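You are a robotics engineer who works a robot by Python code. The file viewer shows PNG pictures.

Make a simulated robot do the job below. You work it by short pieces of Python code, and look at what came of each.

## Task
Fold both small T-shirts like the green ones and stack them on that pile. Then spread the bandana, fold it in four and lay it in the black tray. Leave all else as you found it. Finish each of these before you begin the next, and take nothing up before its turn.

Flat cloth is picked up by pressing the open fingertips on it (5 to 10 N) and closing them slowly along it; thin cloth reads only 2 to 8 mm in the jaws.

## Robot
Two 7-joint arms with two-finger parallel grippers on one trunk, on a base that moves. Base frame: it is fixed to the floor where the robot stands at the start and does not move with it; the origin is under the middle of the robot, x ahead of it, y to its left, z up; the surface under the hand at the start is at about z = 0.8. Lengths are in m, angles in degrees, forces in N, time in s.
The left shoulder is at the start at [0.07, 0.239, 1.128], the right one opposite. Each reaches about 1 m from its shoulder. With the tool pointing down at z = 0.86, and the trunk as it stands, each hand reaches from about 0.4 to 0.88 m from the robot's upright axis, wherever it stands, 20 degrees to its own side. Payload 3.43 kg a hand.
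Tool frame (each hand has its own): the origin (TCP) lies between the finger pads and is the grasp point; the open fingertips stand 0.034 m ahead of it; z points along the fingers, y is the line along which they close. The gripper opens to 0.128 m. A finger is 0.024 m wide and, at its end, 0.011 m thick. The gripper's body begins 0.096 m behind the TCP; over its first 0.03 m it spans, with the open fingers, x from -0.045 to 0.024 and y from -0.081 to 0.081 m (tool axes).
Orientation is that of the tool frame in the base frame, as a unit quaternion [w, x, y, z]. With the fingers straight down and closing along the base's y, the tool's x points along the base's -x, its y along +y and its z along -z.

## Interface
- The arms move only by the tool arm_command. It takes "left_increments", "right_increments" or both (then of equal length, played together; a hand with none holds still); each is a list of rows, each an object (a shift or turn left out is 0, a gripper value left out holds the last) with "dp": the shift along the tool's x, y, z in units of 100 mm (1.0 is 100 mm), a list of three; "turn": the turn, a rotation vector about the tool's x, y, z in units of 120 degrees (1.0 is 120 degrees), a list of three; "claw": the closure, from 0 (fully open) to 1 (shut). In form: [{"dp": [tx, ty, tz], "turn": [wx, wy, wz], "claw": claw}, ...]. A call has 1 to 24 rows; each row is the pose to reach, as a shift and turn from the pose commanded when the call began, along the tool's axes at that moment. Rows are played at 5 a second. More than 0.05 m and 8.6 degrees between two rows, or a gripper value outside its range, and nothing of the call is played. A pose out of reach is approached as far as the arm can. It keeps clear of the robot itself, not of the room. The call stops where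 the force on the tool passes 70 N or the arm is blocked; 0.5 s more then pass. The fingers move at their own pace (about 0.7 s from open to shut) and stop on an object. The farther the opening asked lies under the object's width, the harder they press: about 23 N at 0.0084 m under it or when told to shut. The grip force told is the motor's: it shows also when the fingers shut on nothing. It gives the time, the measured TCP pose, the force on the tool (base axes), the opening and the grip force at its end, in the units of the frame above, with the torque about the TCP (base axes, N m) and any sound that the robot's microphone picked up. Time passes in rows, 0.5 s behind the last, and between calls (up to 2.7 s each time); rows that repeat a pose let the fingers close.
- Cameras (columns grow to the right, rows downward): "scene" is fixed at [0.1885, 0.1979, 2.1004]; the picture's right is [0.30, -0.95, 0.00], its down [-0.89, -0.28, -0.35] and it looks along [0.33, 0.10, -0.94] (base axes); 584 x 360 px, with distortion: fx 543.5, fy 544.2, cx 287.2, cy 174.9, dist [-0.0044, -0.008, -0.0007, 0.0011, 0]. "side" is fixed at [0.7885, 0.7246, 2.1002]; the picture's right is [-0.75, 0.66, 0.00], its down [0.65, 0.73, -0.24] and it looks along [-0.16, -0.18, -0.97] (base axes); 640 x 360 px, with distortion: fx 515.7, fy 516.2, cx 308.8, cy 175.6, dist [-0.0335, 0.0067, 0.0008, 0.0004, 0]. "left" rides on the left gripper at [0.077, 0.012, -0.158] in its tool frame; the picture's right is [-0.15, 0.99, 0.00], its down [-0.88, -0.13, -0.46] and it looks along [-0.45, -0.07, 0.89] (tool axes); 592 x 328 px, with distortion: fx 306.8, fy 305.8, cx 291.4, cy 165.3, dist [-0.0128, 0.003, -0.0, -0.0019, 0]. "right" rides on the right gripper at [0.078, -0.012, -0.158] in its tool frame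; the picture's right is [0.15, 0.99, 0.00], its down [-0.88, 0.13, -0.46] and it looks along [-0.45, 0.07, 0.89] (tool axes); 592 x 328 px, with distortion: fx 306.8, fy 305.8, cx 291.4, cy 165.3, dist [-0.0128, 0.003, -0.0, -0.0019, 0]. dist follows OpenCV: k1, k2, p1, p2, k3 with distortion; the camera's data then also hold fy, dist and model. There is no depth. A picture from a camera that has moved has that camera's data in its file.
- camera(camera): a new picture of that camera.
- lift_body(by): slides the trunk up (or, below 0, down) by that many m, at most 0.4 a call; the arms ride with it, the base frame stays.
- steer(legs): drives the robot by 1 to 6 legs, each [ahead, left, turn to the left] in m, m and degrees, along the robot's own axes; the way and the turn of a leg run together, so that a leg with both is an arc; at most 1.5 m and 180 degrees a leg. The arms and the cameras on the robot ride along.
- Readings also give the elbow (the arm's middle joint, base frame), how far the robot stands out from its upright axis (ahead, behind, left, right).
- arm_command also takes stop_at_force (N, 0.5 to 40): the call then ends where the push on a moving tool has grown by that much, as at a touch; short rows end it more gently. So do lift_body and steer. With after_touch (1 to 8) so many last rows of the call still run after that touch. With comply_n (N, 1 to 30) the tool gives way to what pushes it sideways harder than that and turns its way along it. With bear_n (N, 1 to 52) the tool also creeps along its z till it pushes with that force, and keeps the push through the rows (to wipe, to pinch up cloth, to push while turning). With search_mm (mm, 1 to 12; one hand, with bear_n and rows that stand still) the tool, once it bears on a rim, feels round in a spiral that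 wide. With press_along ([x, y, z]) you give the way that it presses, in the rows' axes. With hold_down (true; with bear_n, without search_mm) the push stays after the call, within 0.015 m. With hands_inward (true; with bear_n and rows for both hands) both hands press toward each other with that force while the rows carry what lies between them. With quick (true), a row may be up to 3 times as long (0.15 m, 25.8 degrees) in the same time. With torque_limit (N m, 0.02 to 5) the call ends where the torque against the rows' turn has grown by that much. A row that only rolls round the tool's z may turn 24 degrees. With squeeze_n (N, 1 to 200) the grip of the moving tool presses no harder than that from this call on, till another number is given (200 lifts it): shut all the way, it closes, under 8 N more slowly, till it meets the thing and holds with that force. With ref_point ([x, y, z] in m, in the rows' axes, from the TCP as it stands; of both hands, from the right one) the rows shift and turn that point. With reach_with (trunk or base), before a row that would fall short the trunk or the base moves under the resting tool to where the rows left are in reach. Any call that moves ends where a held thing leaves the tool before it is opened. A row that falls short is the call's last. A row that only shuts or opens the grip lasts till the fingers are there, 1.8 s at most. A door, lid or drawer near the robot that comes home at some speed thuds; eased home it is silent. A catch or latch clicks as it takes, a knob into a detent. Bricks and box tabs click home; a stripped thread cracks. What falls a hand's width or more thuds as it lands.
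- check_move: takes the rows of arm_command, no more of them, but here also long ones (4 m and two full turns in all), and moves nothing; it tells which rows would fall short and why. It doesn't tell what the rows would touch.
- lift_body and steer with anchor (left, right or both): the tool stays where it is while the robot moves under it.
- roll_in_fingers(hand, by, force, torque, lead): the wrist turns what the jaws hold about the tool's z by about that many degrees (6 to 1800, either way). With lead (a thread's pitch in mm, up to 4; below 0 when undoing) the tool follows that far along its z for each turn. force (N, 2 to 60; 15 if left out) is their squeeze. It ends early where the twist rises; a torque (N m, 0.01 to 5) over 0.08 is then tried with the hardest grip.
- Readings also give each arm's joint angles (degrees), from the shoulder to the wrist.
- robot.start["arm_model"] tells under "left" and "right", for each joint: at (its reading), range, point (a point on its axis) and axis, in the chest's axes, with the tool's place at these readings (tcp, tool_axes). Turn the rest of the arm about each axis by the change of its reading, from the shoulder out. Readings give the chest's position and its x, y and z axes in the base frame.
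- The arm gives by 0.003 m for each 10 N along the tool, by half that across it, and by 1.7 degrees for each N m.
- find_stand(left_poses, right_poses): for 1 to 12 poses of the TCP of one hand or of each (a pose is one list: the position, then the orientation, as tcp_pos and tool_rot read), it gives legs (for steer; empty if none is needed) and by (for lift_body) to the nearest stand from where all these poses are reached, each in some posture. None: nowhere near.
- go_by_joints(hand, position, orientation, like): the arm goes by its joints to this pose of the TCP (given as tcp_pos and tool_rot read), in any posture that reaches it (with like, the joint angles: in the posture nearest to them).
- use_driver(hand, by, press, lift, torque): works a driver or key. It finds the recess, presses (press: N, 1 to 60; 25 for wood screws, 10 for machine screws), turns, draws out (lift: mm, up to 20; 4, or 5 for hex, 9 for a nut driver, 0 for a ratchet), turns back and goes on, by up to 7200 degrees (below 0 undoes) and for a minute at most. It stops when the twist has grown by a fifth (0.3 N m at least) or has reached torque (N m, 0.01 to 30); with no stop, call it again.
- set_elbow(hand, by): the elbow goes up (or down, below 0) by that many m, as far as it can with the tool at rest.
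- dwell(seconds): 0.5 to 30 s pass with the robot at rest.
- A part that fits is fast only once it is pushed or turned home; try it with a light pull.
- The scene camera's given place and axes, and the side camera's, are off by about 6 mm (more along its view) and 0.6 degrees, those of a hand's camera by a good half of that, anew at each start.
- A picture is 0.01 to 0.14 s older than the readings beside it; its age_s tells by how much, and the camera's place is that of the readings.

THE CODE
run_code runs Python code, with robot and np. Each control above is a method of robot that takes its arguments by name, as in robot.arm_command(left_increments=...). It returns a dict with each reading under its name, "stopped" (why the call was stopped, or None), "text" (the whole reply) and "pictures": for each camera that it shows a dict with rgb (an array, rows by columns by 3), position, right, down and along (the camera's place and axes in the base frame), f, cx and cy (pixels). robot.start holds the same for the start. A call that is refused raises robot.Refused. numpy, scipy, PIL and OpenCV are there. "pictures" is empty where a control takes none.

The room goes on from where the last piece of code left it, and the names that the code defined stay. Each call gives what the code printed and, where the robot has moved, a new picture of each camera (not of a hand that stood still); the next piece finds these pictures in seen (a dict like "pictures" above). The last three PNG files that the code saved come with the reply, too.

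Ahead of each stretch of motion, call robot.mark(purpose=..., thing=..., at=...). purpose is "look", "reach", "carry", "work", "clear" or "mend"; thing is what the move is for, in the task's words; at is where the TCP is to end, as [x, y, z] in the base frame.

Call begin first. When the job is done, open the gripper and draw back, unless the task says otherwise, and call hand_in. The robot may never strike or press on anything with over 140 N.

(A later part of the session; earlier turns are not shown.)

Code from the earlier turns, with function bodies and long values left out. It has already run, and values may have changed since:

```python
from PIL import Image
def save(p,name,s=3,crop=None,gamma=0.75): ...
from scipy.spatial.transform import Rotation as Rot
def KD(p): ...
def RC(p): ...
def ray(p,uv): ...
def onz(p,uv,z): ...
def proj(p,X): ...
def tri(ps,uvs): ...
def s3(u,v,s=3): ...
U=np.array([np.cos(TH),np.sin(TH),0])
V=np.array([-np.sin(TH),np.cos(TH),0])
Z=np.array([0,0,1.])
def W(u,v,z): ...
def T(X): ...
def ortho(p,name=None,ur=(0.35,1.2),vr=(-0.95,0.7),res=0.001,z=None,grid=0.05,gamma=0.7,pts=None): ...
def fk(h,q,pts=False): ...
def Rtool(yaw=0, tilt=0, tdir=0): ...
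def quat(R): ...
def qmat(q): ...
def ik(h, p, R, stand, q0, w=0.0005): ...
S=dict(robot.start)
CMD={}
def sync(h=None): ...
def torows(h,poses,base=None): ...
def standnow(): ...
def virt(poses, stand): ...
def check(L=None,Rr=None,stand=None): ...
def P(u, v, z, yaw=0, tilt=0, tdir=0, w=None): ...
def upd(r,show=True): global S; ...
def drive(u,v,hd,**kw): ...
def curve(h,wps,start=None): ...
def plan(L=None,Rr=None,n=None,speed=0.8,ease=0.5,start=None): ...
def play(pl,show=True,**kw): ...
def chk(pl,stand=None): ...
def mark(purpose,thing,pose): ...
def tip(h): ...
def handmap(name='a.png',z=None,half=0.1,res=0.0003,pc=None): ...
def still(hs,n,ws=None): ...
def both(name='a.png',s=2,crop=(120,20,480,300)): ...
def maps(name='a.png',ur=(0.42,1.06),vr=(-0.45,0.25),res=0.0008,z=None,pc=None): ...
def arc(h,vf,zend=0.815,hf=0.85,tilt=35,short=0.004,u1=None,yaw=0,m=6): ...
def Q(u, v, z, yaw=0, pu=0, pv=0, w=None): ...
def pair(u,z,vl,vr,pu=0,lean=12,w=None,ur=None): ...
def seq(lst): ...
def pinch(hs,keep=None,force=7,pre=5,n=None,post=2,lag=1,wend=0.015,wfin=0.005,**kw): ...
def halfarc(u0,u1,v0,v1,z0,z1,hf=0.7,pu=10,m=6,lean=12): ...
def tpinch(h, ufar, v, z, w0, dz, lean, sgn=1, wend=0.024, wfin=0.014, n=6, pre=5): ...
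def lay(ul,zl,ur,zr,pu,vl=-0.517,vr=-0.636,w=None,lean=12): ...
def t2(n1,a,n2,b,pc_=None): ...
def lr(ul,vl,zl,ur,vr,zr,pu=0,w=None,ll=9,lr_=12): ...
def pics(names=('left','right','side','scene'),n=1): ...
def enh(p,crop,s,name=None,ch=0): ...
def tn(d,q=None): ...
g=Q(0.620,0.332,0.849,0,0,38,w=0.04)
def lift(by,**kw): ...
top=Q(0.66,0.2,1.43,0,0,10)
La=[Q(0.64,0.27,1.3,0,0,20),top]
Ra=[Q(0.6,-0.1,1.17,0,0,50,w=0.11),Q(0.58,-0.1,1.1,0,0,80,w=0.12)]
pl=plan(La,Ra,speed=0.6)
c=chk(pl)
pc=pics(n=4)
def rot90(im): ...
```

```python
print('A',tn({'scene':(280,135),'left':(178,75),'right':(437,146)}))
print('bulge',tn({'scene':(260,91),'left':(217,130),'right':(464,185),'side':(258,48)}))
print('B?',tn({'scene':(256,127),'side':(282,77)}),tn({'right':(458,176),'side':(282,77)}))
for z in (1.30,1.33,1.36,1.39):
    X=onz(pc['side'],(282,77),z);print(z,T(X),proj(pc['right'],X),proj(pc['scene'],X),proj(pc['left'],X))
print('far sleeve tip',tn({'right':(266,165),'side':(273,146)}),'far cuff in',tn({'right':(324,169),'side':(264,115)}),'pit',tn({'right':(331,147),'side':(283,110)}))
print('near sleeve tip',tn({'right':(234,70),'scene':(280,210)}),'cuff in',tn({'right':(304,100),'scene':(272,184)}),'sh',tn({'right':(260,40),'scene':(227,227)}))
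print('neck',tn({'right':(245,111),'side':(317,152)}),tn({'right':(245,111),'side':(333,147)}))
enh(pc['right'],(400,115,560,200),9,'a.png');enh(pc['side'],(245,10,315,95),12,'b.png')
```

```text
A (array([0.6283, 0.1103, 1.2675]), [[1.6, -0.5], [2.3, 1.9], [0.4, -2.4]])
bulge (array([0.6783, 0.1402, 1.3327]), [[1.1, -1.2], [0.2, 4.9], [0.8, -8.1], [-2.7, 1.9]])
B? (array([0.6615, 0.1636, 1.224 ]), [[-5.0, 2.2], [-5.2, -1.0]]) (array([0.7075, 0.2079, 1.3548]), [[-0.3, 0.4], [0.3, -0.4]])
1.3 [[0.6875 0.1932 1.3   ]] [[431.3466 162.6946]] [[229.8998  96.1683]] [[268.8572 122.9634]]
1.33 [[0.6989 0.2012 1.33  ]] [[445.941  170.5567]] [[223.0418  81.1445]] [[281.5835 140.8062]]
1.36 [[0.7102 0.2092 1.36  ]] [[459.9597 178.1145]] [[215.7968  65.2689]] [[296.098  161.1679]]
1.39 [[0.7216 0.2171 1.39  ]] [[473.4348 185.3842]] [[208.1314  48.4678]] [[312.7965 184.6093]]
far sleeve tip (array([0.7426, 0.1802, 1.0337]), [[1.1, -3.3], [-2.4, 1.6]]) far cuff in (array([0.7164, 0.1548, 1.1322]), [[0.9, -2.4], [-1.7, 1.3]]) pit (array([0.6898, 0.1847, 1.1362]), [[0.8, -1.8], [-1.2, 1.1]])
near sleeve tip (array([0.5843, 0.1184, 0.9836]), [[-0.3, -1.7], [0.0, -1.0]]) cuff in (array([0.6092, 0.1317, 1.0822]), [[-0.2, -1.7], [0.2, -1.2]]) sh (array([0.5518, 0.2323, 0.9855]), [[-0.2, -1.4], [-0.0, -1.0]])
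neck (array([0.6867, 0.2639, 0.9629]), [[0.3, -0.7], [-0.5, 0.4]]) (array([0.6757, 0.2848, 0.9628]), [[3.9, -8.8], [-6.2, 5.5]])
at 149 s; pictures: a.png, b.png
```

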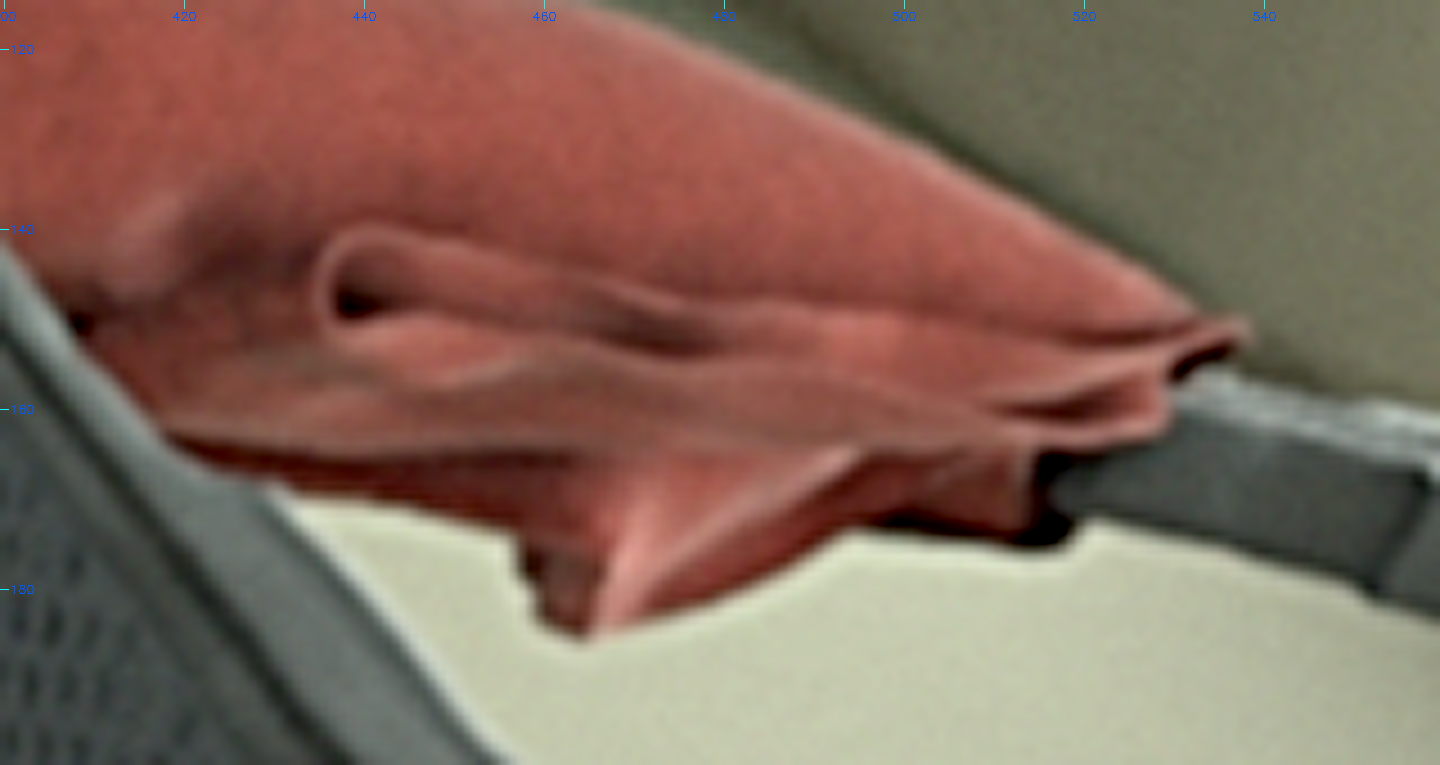

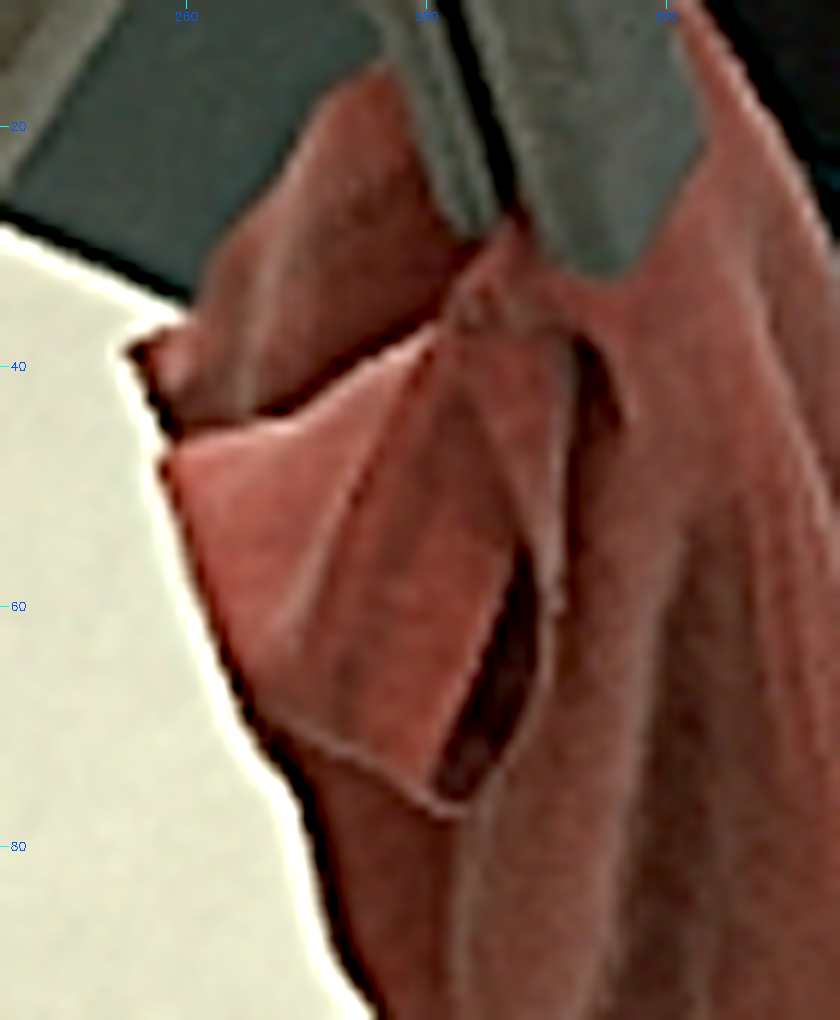

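```python
def F(tipT,zT,yT,w=None):
    z=np.array(zT,float);z/=np.linalg.norm(z);y=np.array(yT,float);y-=z*(y@z);y/=np.linalg.norm(y)
    M=np.array([U,V,Z]).T;R=M@np.array([np.cross(y,z),y,z]).T
    return (W(*tipT)-0.034*R[:,2],R,w)
def turned(h,deg,tipT):
    R=Rot.from_euler('z',deg,degrees=True).as_matrix()@CMD[h][1];return (W(*tipT)-0.034*R[:,2],R,None)
La=[Q(0.66,0.17,1.43,-72,-3,0),Q(0.66,0.13,1.43,-144,0,-10)]
Bp=np.array([0.66,0.13,1.43])+Rot.from_euler('z',-144,degrees=True).apply([0.048,0.008,-0.075]);print(Bp)
a=np.array([-0.18,0.956,0.0]);n=np.array([0.85,0.21,-0.4])
Ra=[F((0.62,-0.08,1.24),(-0.08,0.98,-0.1),(0.88,0.1,0.45),0.09),F(Bp-0.11*a,a,n,0.06)]
pl=plan(La,Ra,speed=0.65);print(chk(pl))
```

```text
[0.6259 0.0953 1.355 ]
N=29 every row is in reach
at 149 s; pictures: scene, side
```

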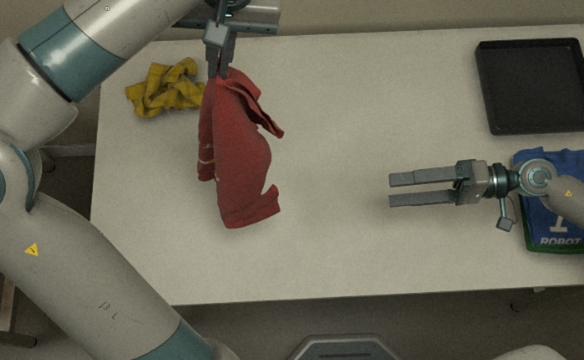

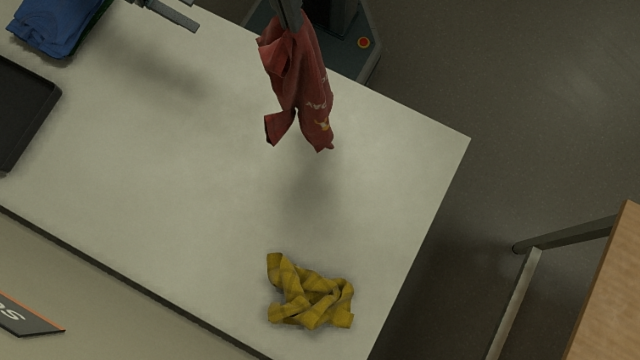

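```python
pl=plan(La,Ra,n=24);print(len(pl['left']))
mark('reach','red T-shirt',Ra[-1]);r=play(pl)
pics(('scene',),n=3);pc=pics(n=3)
enh(pc['right'],(120,0,480,260),4,'a.png');enh(pc['left'],(150,0,450,240),4,'b.png')
enh(pc['scene'],(200,40,380,230),6,'c.png')
for k in pc: print(k,proj(pc[k],W(*Bp)))
```

```text
24
t=154.4 stop=None
  left tip=[0.6595 0.1309 1.4298] F=[ 1.6  0.1 -1.2] open=0.0031 g=18.5
  right tip=[ 0.6452 -0.0092  1.356 ] F=[-1.3 -0.8 -0.8] open=0.0608 g=0.0
left [[296.1003 144.4639]]
right [[291.9764  99.4144]]
side [[245.8612   5.8411]]
scene [[290.8975 111.5339]]
at 156 s; pictures: scene, right, left, side, a.png, b.png, c.png
```

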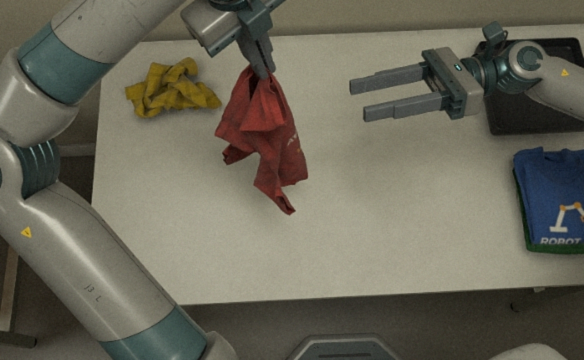

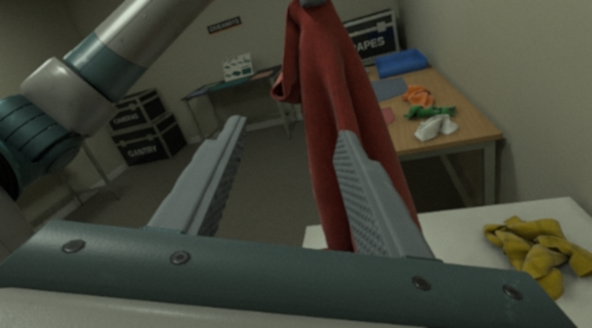

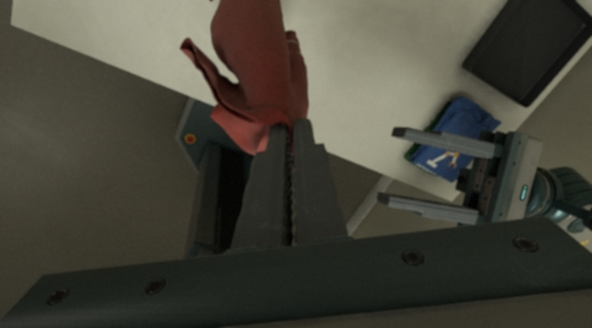

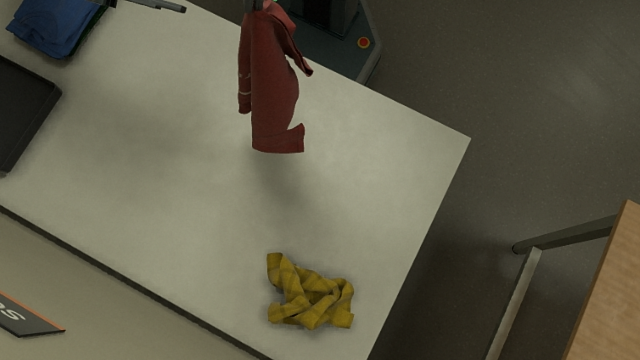

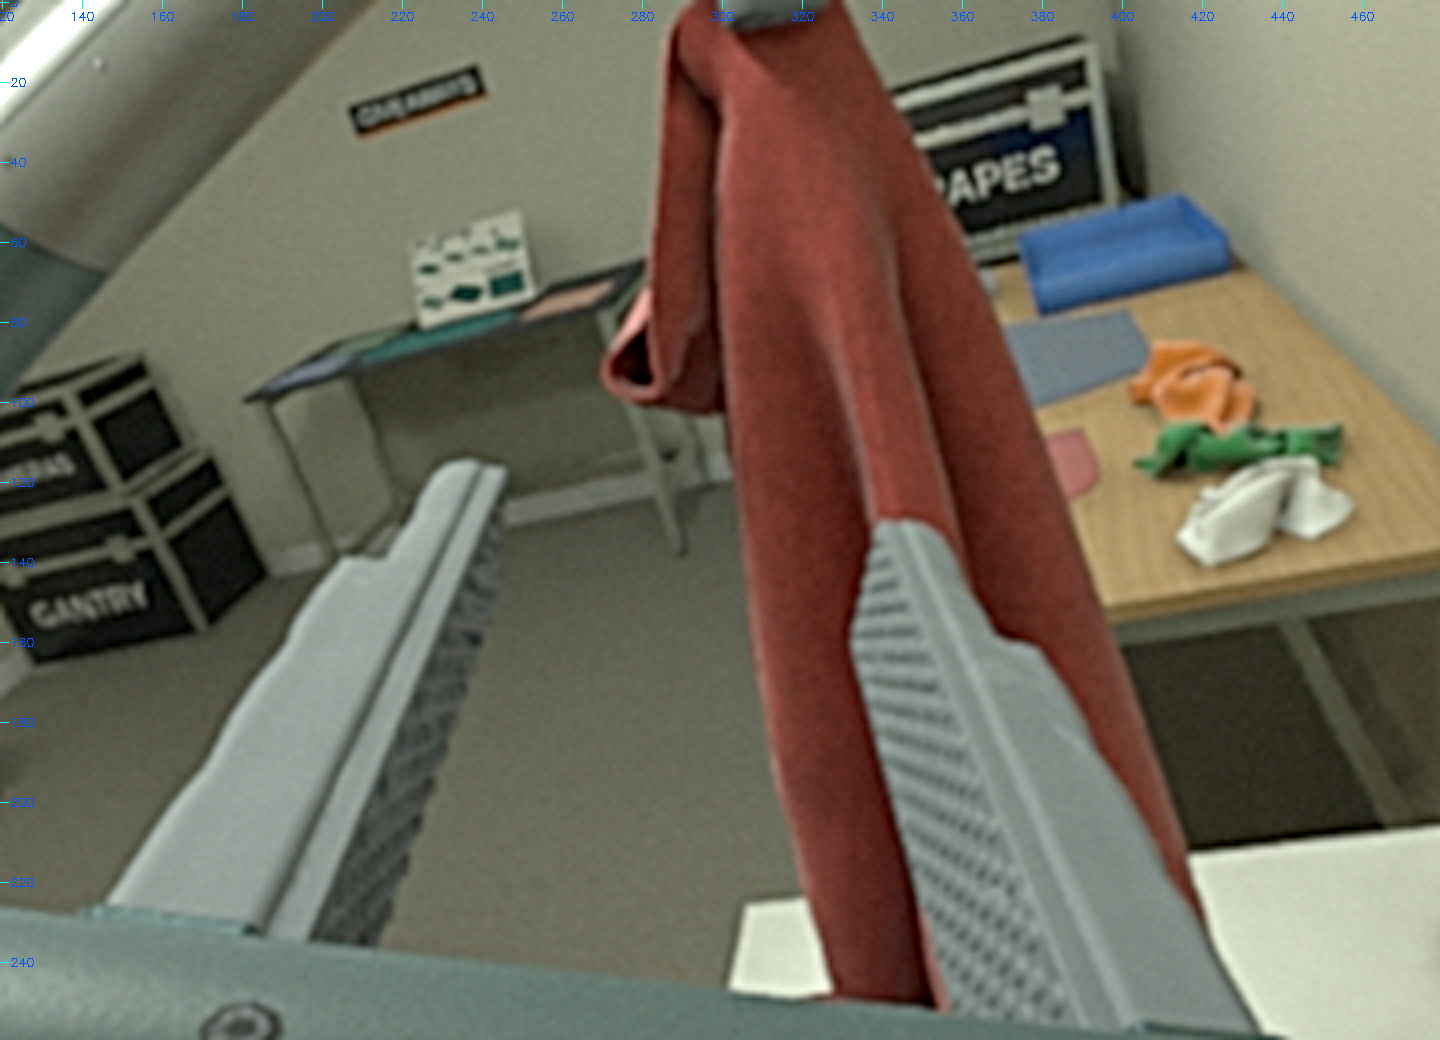

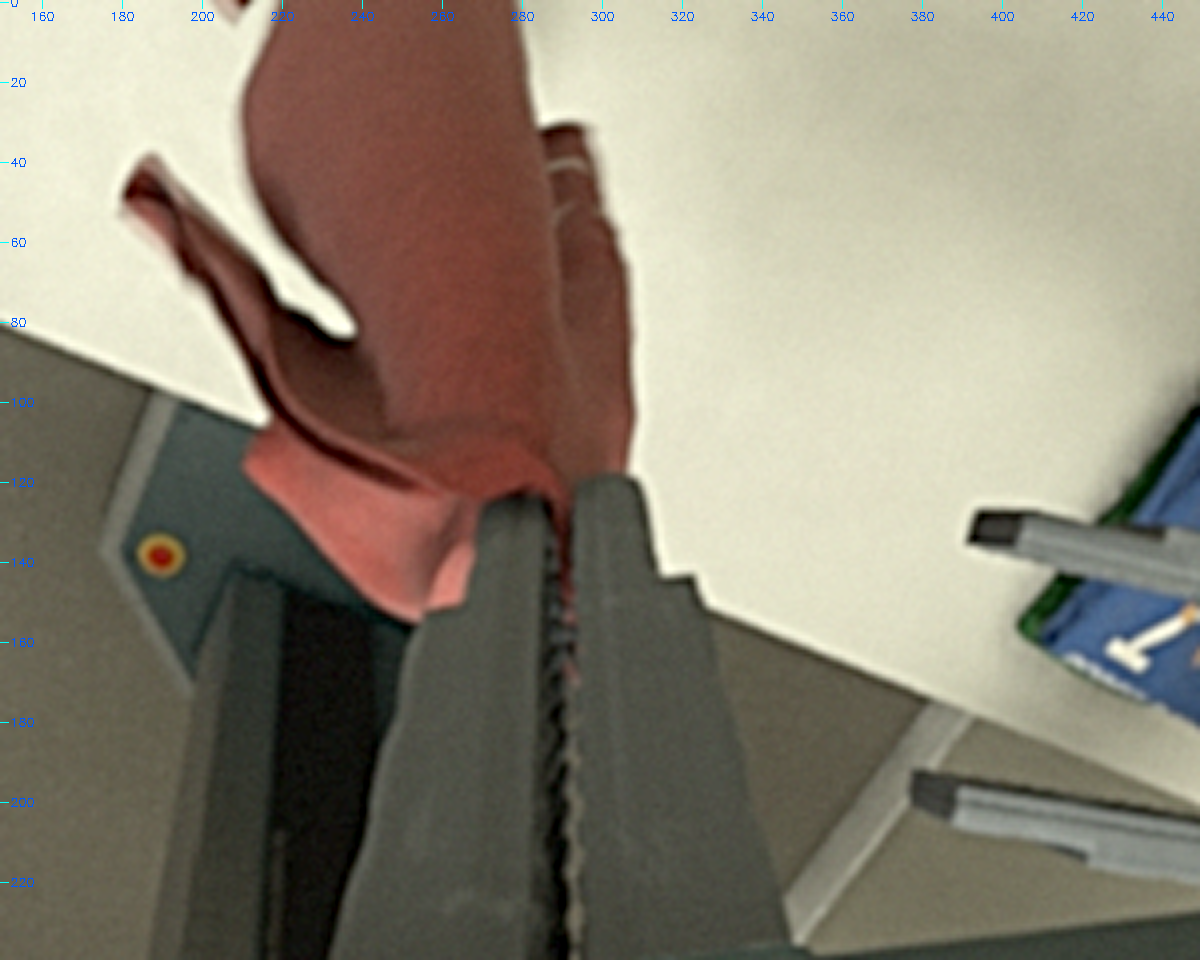

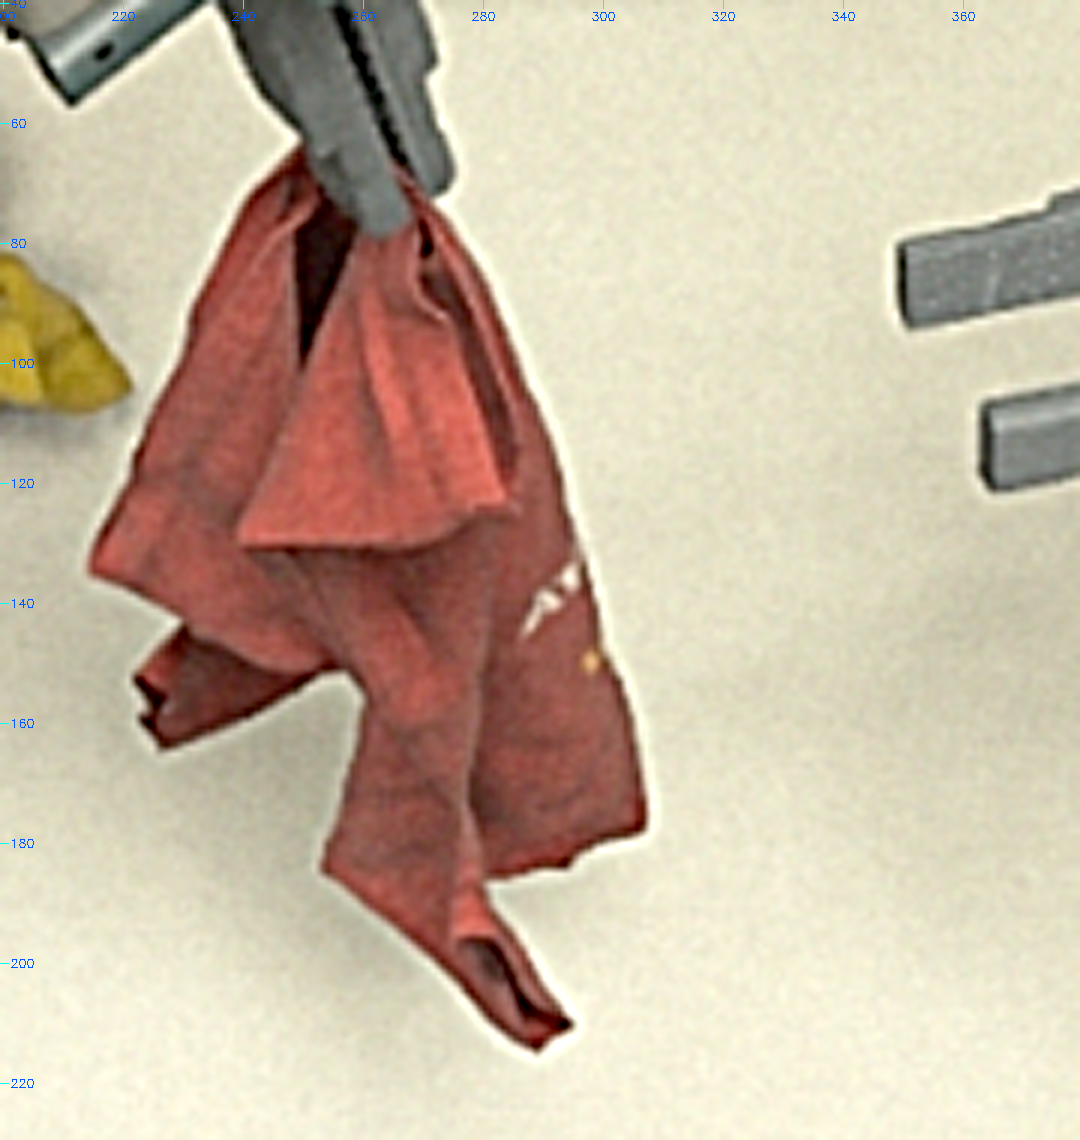

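```python
pc=pics(n=3)
print('B',tn({'right':(277,98),'scene':(284,124)}))
print('bulge',tn({'left':(210,116),'scene':(239,130)}))
for z in (1.34,1.35,1.36): 
    X=onz(pc['scene'],[(284,124),(270,130),(239,130),(279,122),(285,119)],z);print(z,T(X),proj(pc['right'],X))
enh(pc['right'],(240,0,380,140),8,'a.png')
```

```text
B (array([0.6063, 0.1074, 1.3561]), [[-1.0, 0.9], [-0.4, -0.9]])
bulge (array([0.6101, 0.177 , 1.3313]), [[-0.1, -0.0], [0.0, -0.0]])
1.34 [[0.6126 0.1066 1.34  ]
 [0.6035 0.1287 1.34  ]
 [0.6059 0.1764 1.34  ]
 [0.6164 0.1142 1.34  ]
 [0.6211 0.1047 1.34  ]] [[285.9295 112.4226]
 [282.2258 107.3508]
 [292.0739  94.4547]
 [290.709  109.2729]
 [293.2503 111.4069]]
1.35 [[0.6078 0.1068 1.35  ]
 [0.5988 0.1285 1.35  ]
 [0.6012 0.1756 1.35  ]
 [0.6115 0.1143 1.35  ]
 [0.6162 0.1049 1.35  ]] [[278.8774 104.3525]
 [275.6288  99.8066]
 [286.1264  87.7479]
 [283.7507 101.349 ]
 [286.0731 103.2363]]
1.36 [[0.603  0.107  1.36  ]
 [0.5941 0.1284 1.36  ]
 [0.5965 0.1749 1.36  ]
 [0.6067 0.1144 1.36  ]
 [0.6112 0.1051 1.36  ]] [[271.7014  96.1437]
 [268.9123  92.1286]
 [280.0654  80.9159]
 [276.6688  93.2876]
 [278.7703  94.9261]]
at 156 s; pictures: a.png
```

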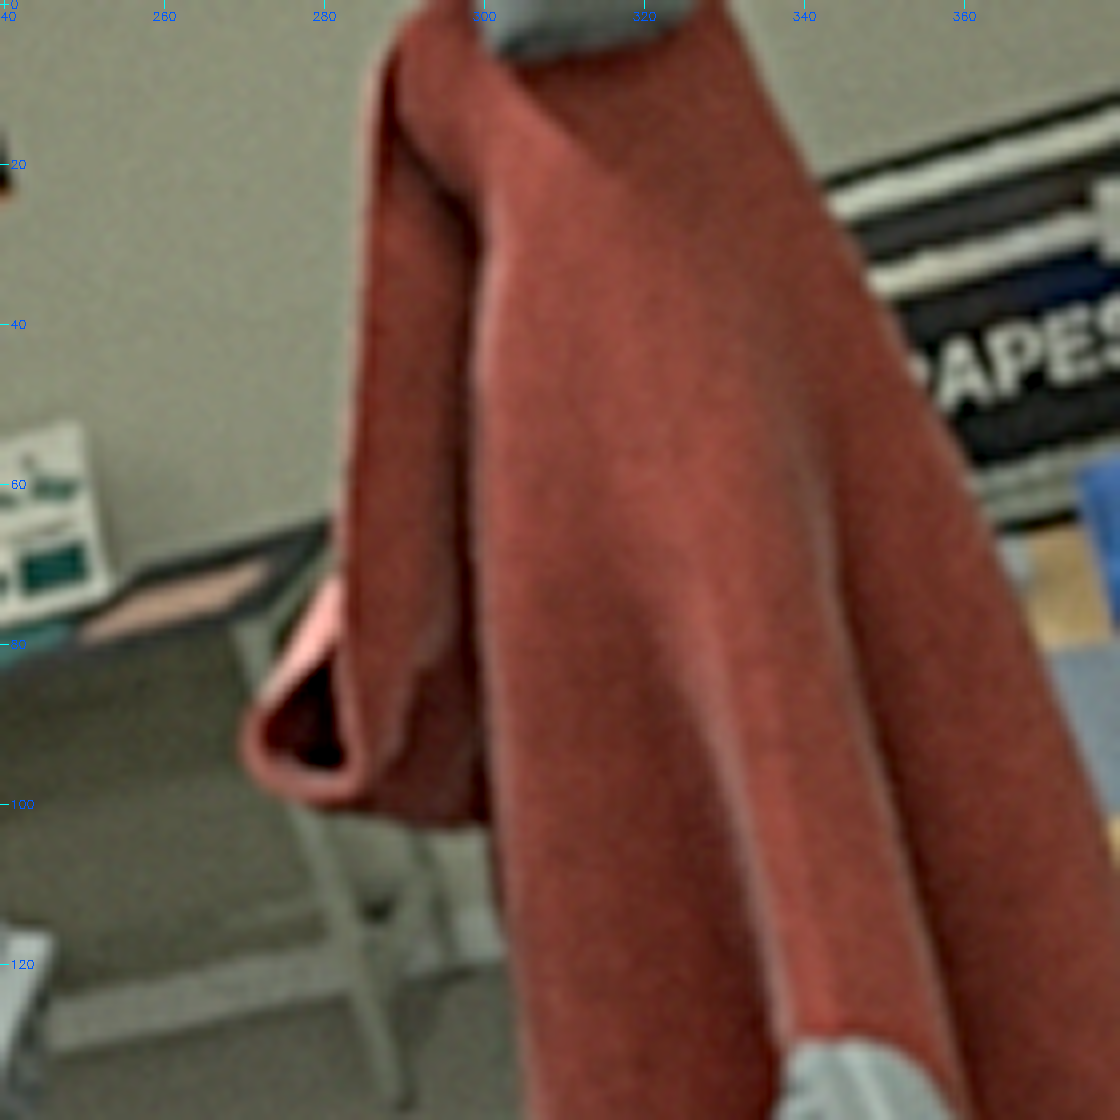

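```python
a=np.array([0.0,0.98,-0.2]);n=np.array([0.86,-0.1,-0.48]);G=np.array([0.611,0.132,1.359])
pre=F(G-0.04*a,a,n,0.031)
pl=plan(None,[F(G-0.085*a+[0.008,0,0],a,n,0.035),pre],speed=0.5);print(chk(pl))
r=play(pl);pc=pics(n=3)
enh(pc['right'],(220,20,380,180),7,'a.png');enh(pc['scene'],(230,70,340,160),9,'b.png')
print(proj(pc['right'],[W(0.606,0.107,1.356),W(*G)]))
```

```text
N=7 every row is in reach
t=158.9 stop=None
  left tip=[0.6599 0.1314 1.4297] F=[ 1.3 -0.4 -1.9] open=0.0031 g=18.3
  right tip=[0.6098 0.093  1.3683] F=[-0.8  0.7 -0.1] open=0.0308 g=0.0
[[290.9412 144.0182]
 [293.4906 121.6112]]
at 159 s; pictures: scene, right, side, a.png, b.png
```

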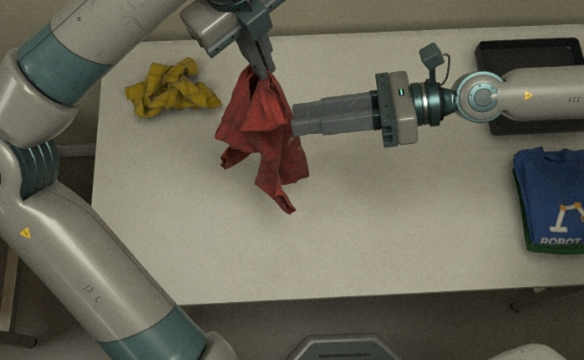

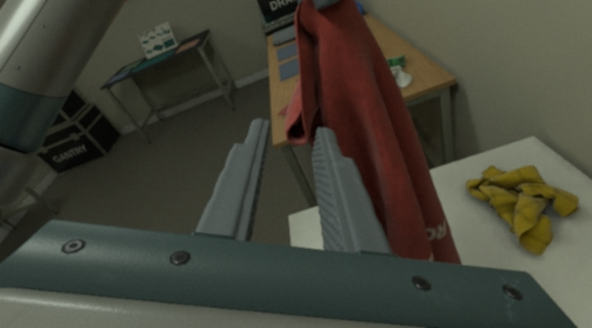

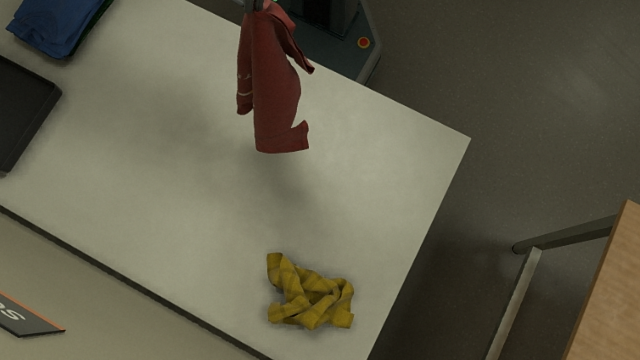

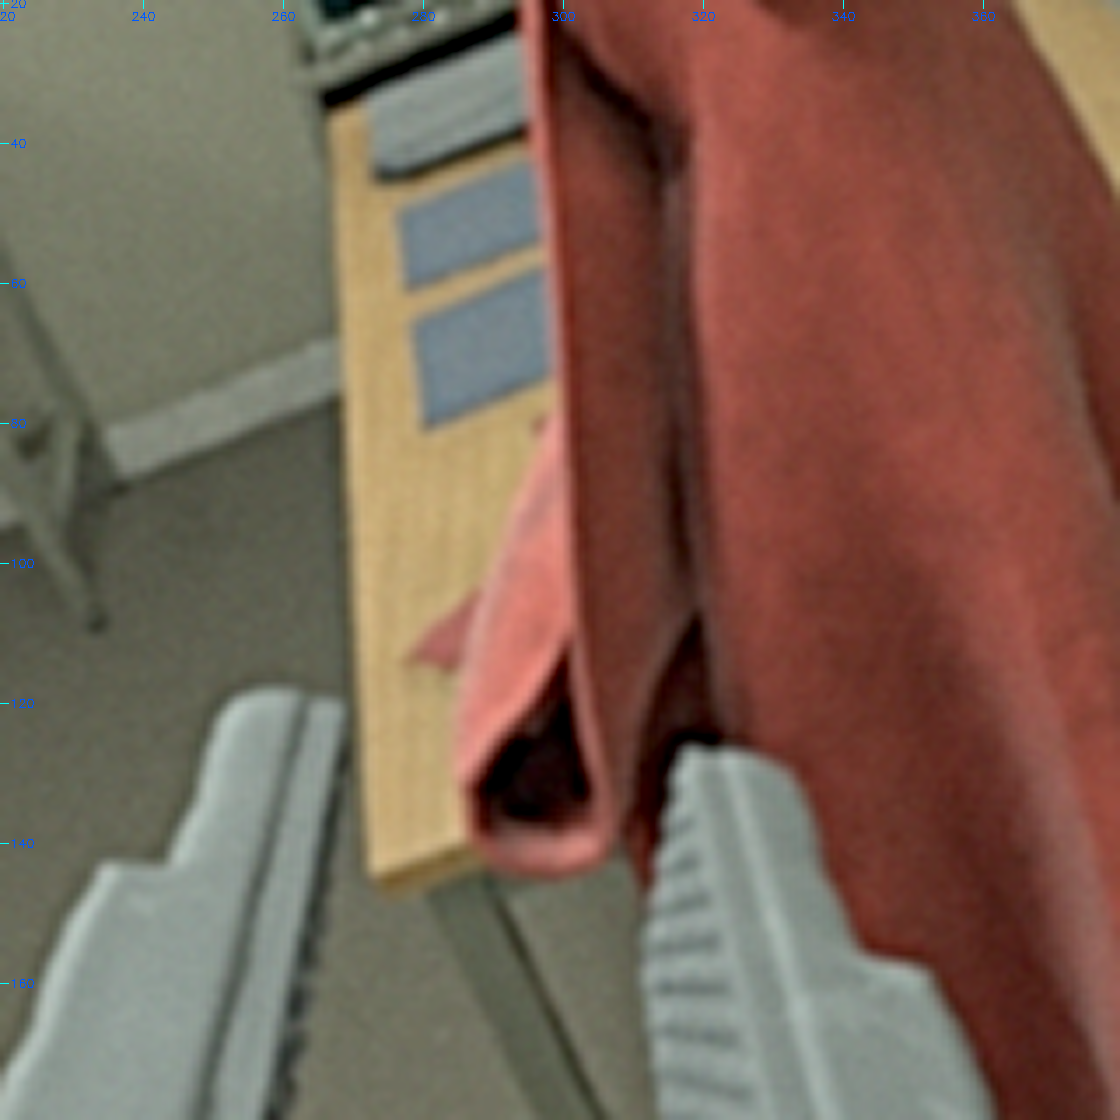

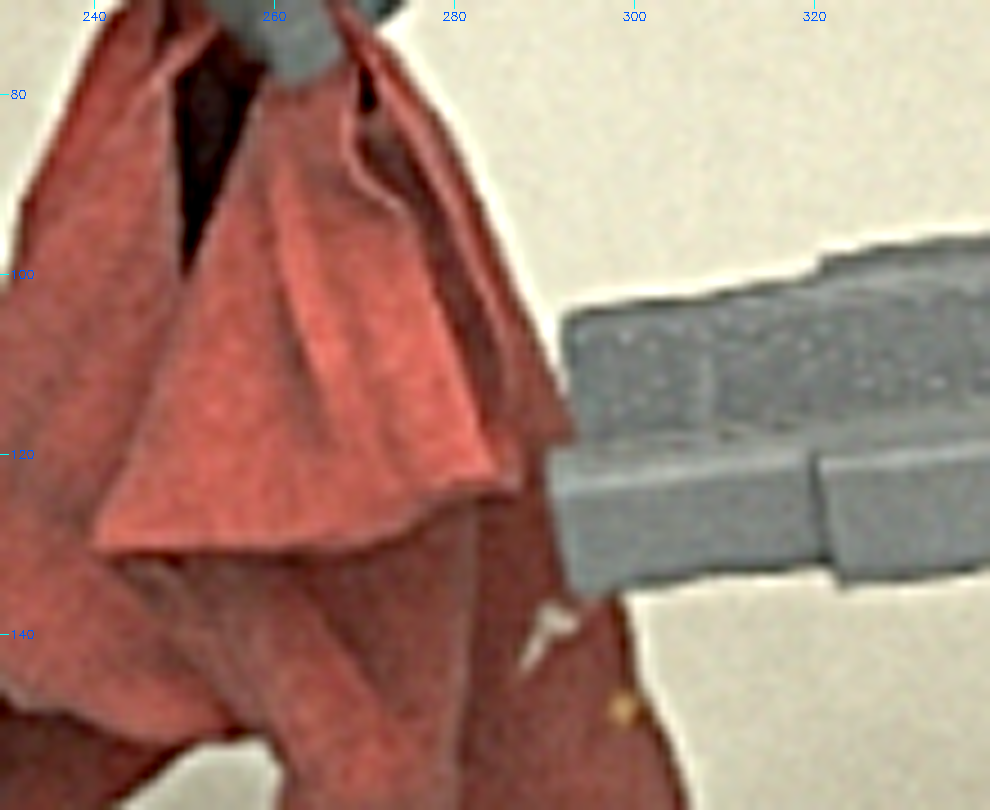

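```python
g=F(G+0.002*a+0.002*n,a,n,0.031)
pl=plan(None,[g],n=4);pl['right']+=[(g[0],g[1],0.031),(g[0],g[1],0.0),(g[0],g[1],0.0)]
mark('reach','red T-shirt',g);r=play(pl);pc=pics(n=2)
enh(pc['right'],(220,20,380,180),6,'a.png');enh(pc['scene'],(220,60,340,160),8,'b.png')
```

```text
t=161.1 stop=None
  left tip=[0.6597 0.1312 1.4303] F=[ 1.8 -0.  -1.1] open=0.0031 g=18.6
  right tip=[0.6117 0.1344 1.3596] F=[-0.7 -0.3 -0.2] open=0.0028 g=23.0
at 164 s; pictures: scene, right, side, a.png, b.png
```

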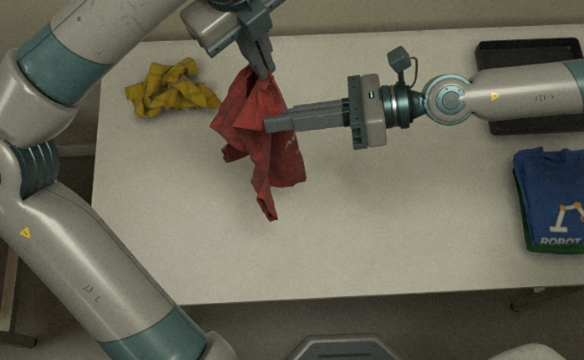

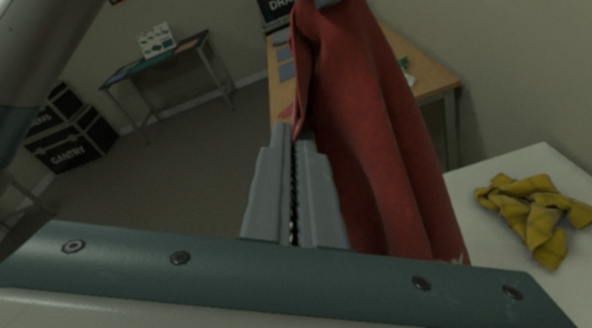

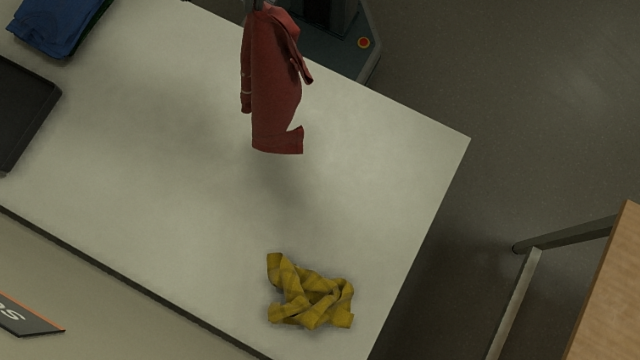

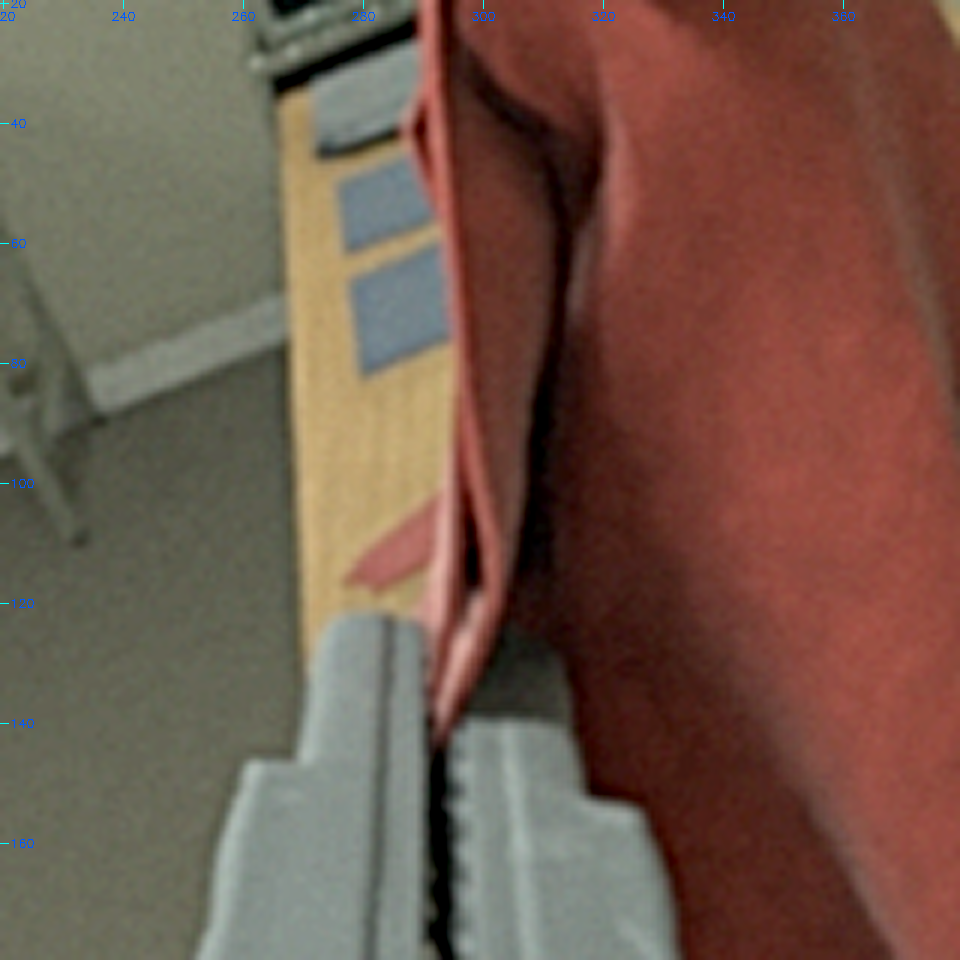

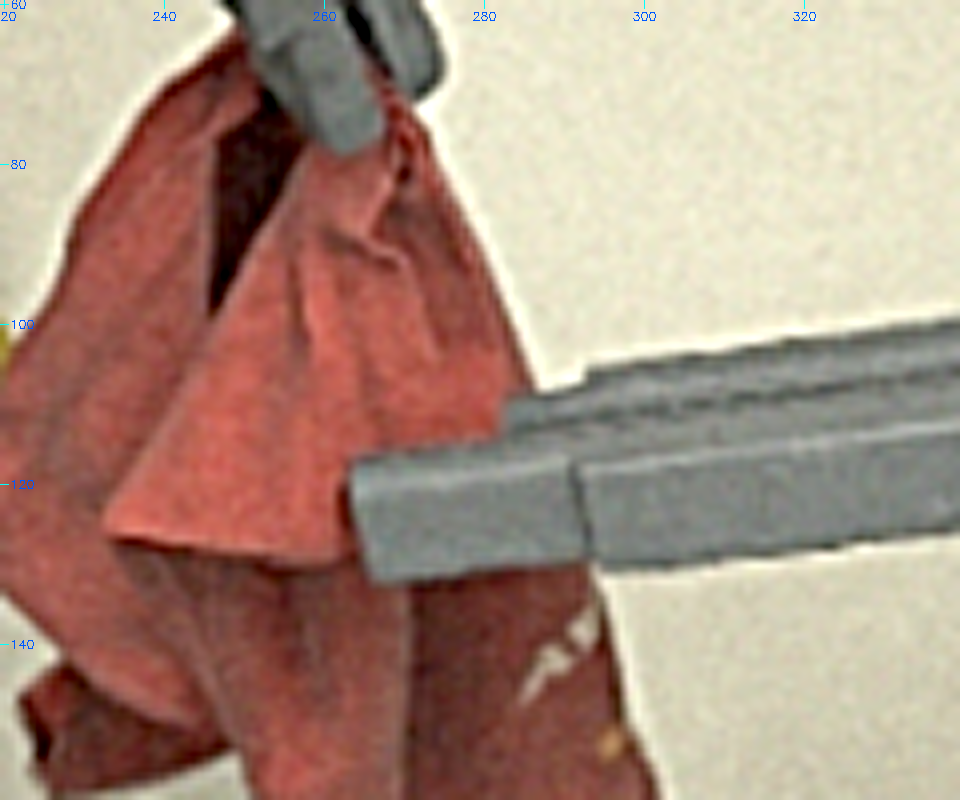

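```python
pr,Rr_,_=CMD['right'];pl_,Rl_,_=CMD['left']
La=[(pl_+[0,0,0.04],Rl_,0.0),(pl_+0.02*V+[0,0,0.06],Rl_,0.05),Q(0.66,0.27,1.46,-115,0,-35,w=0.06),Q(0.63,0.33,1.2,-90,0,-85,w=0.07)]
Ra=[(pr+[0,0,0.04],Rr_,0.0),(pr-0.01*V+[0,0,0.06],Rr_,0.0),Q(0.62,0.06,1.45,-90,8,50),Q(0.62,0.02,1.46,-90,0,10)]
pl=plan(La,Ra,n=24);c=chk(pl);print(c)
if 'every row' in c:
    mark('work','red T-shirt',Ra[-1]);r=play(pl);pics(('scene',),n=4);pc=pics(n=3)
    enh(pc['left'],(100,0,500,260),3.5,'a.png');enh(pc['right'],(120,0,480,260),3,'b.png');enh(pc['scene'],(240,40,420,240),5,'c.png')
```

```text
N=24 every row is in reach
t=171.0 stop=None
  left tip=[0.6303 0.3299 1.2001] F=[ 2.2 -1.5 -2. ] open=0.0692 g=0.2
  right tip=[0.6192 0.0199 1.4617] F=[ 0.5  0.9 -0.7] open=0.0028 g=23.4
at 176 s; pictures: scene, right, left, side, a.png, b.png, c.png
```

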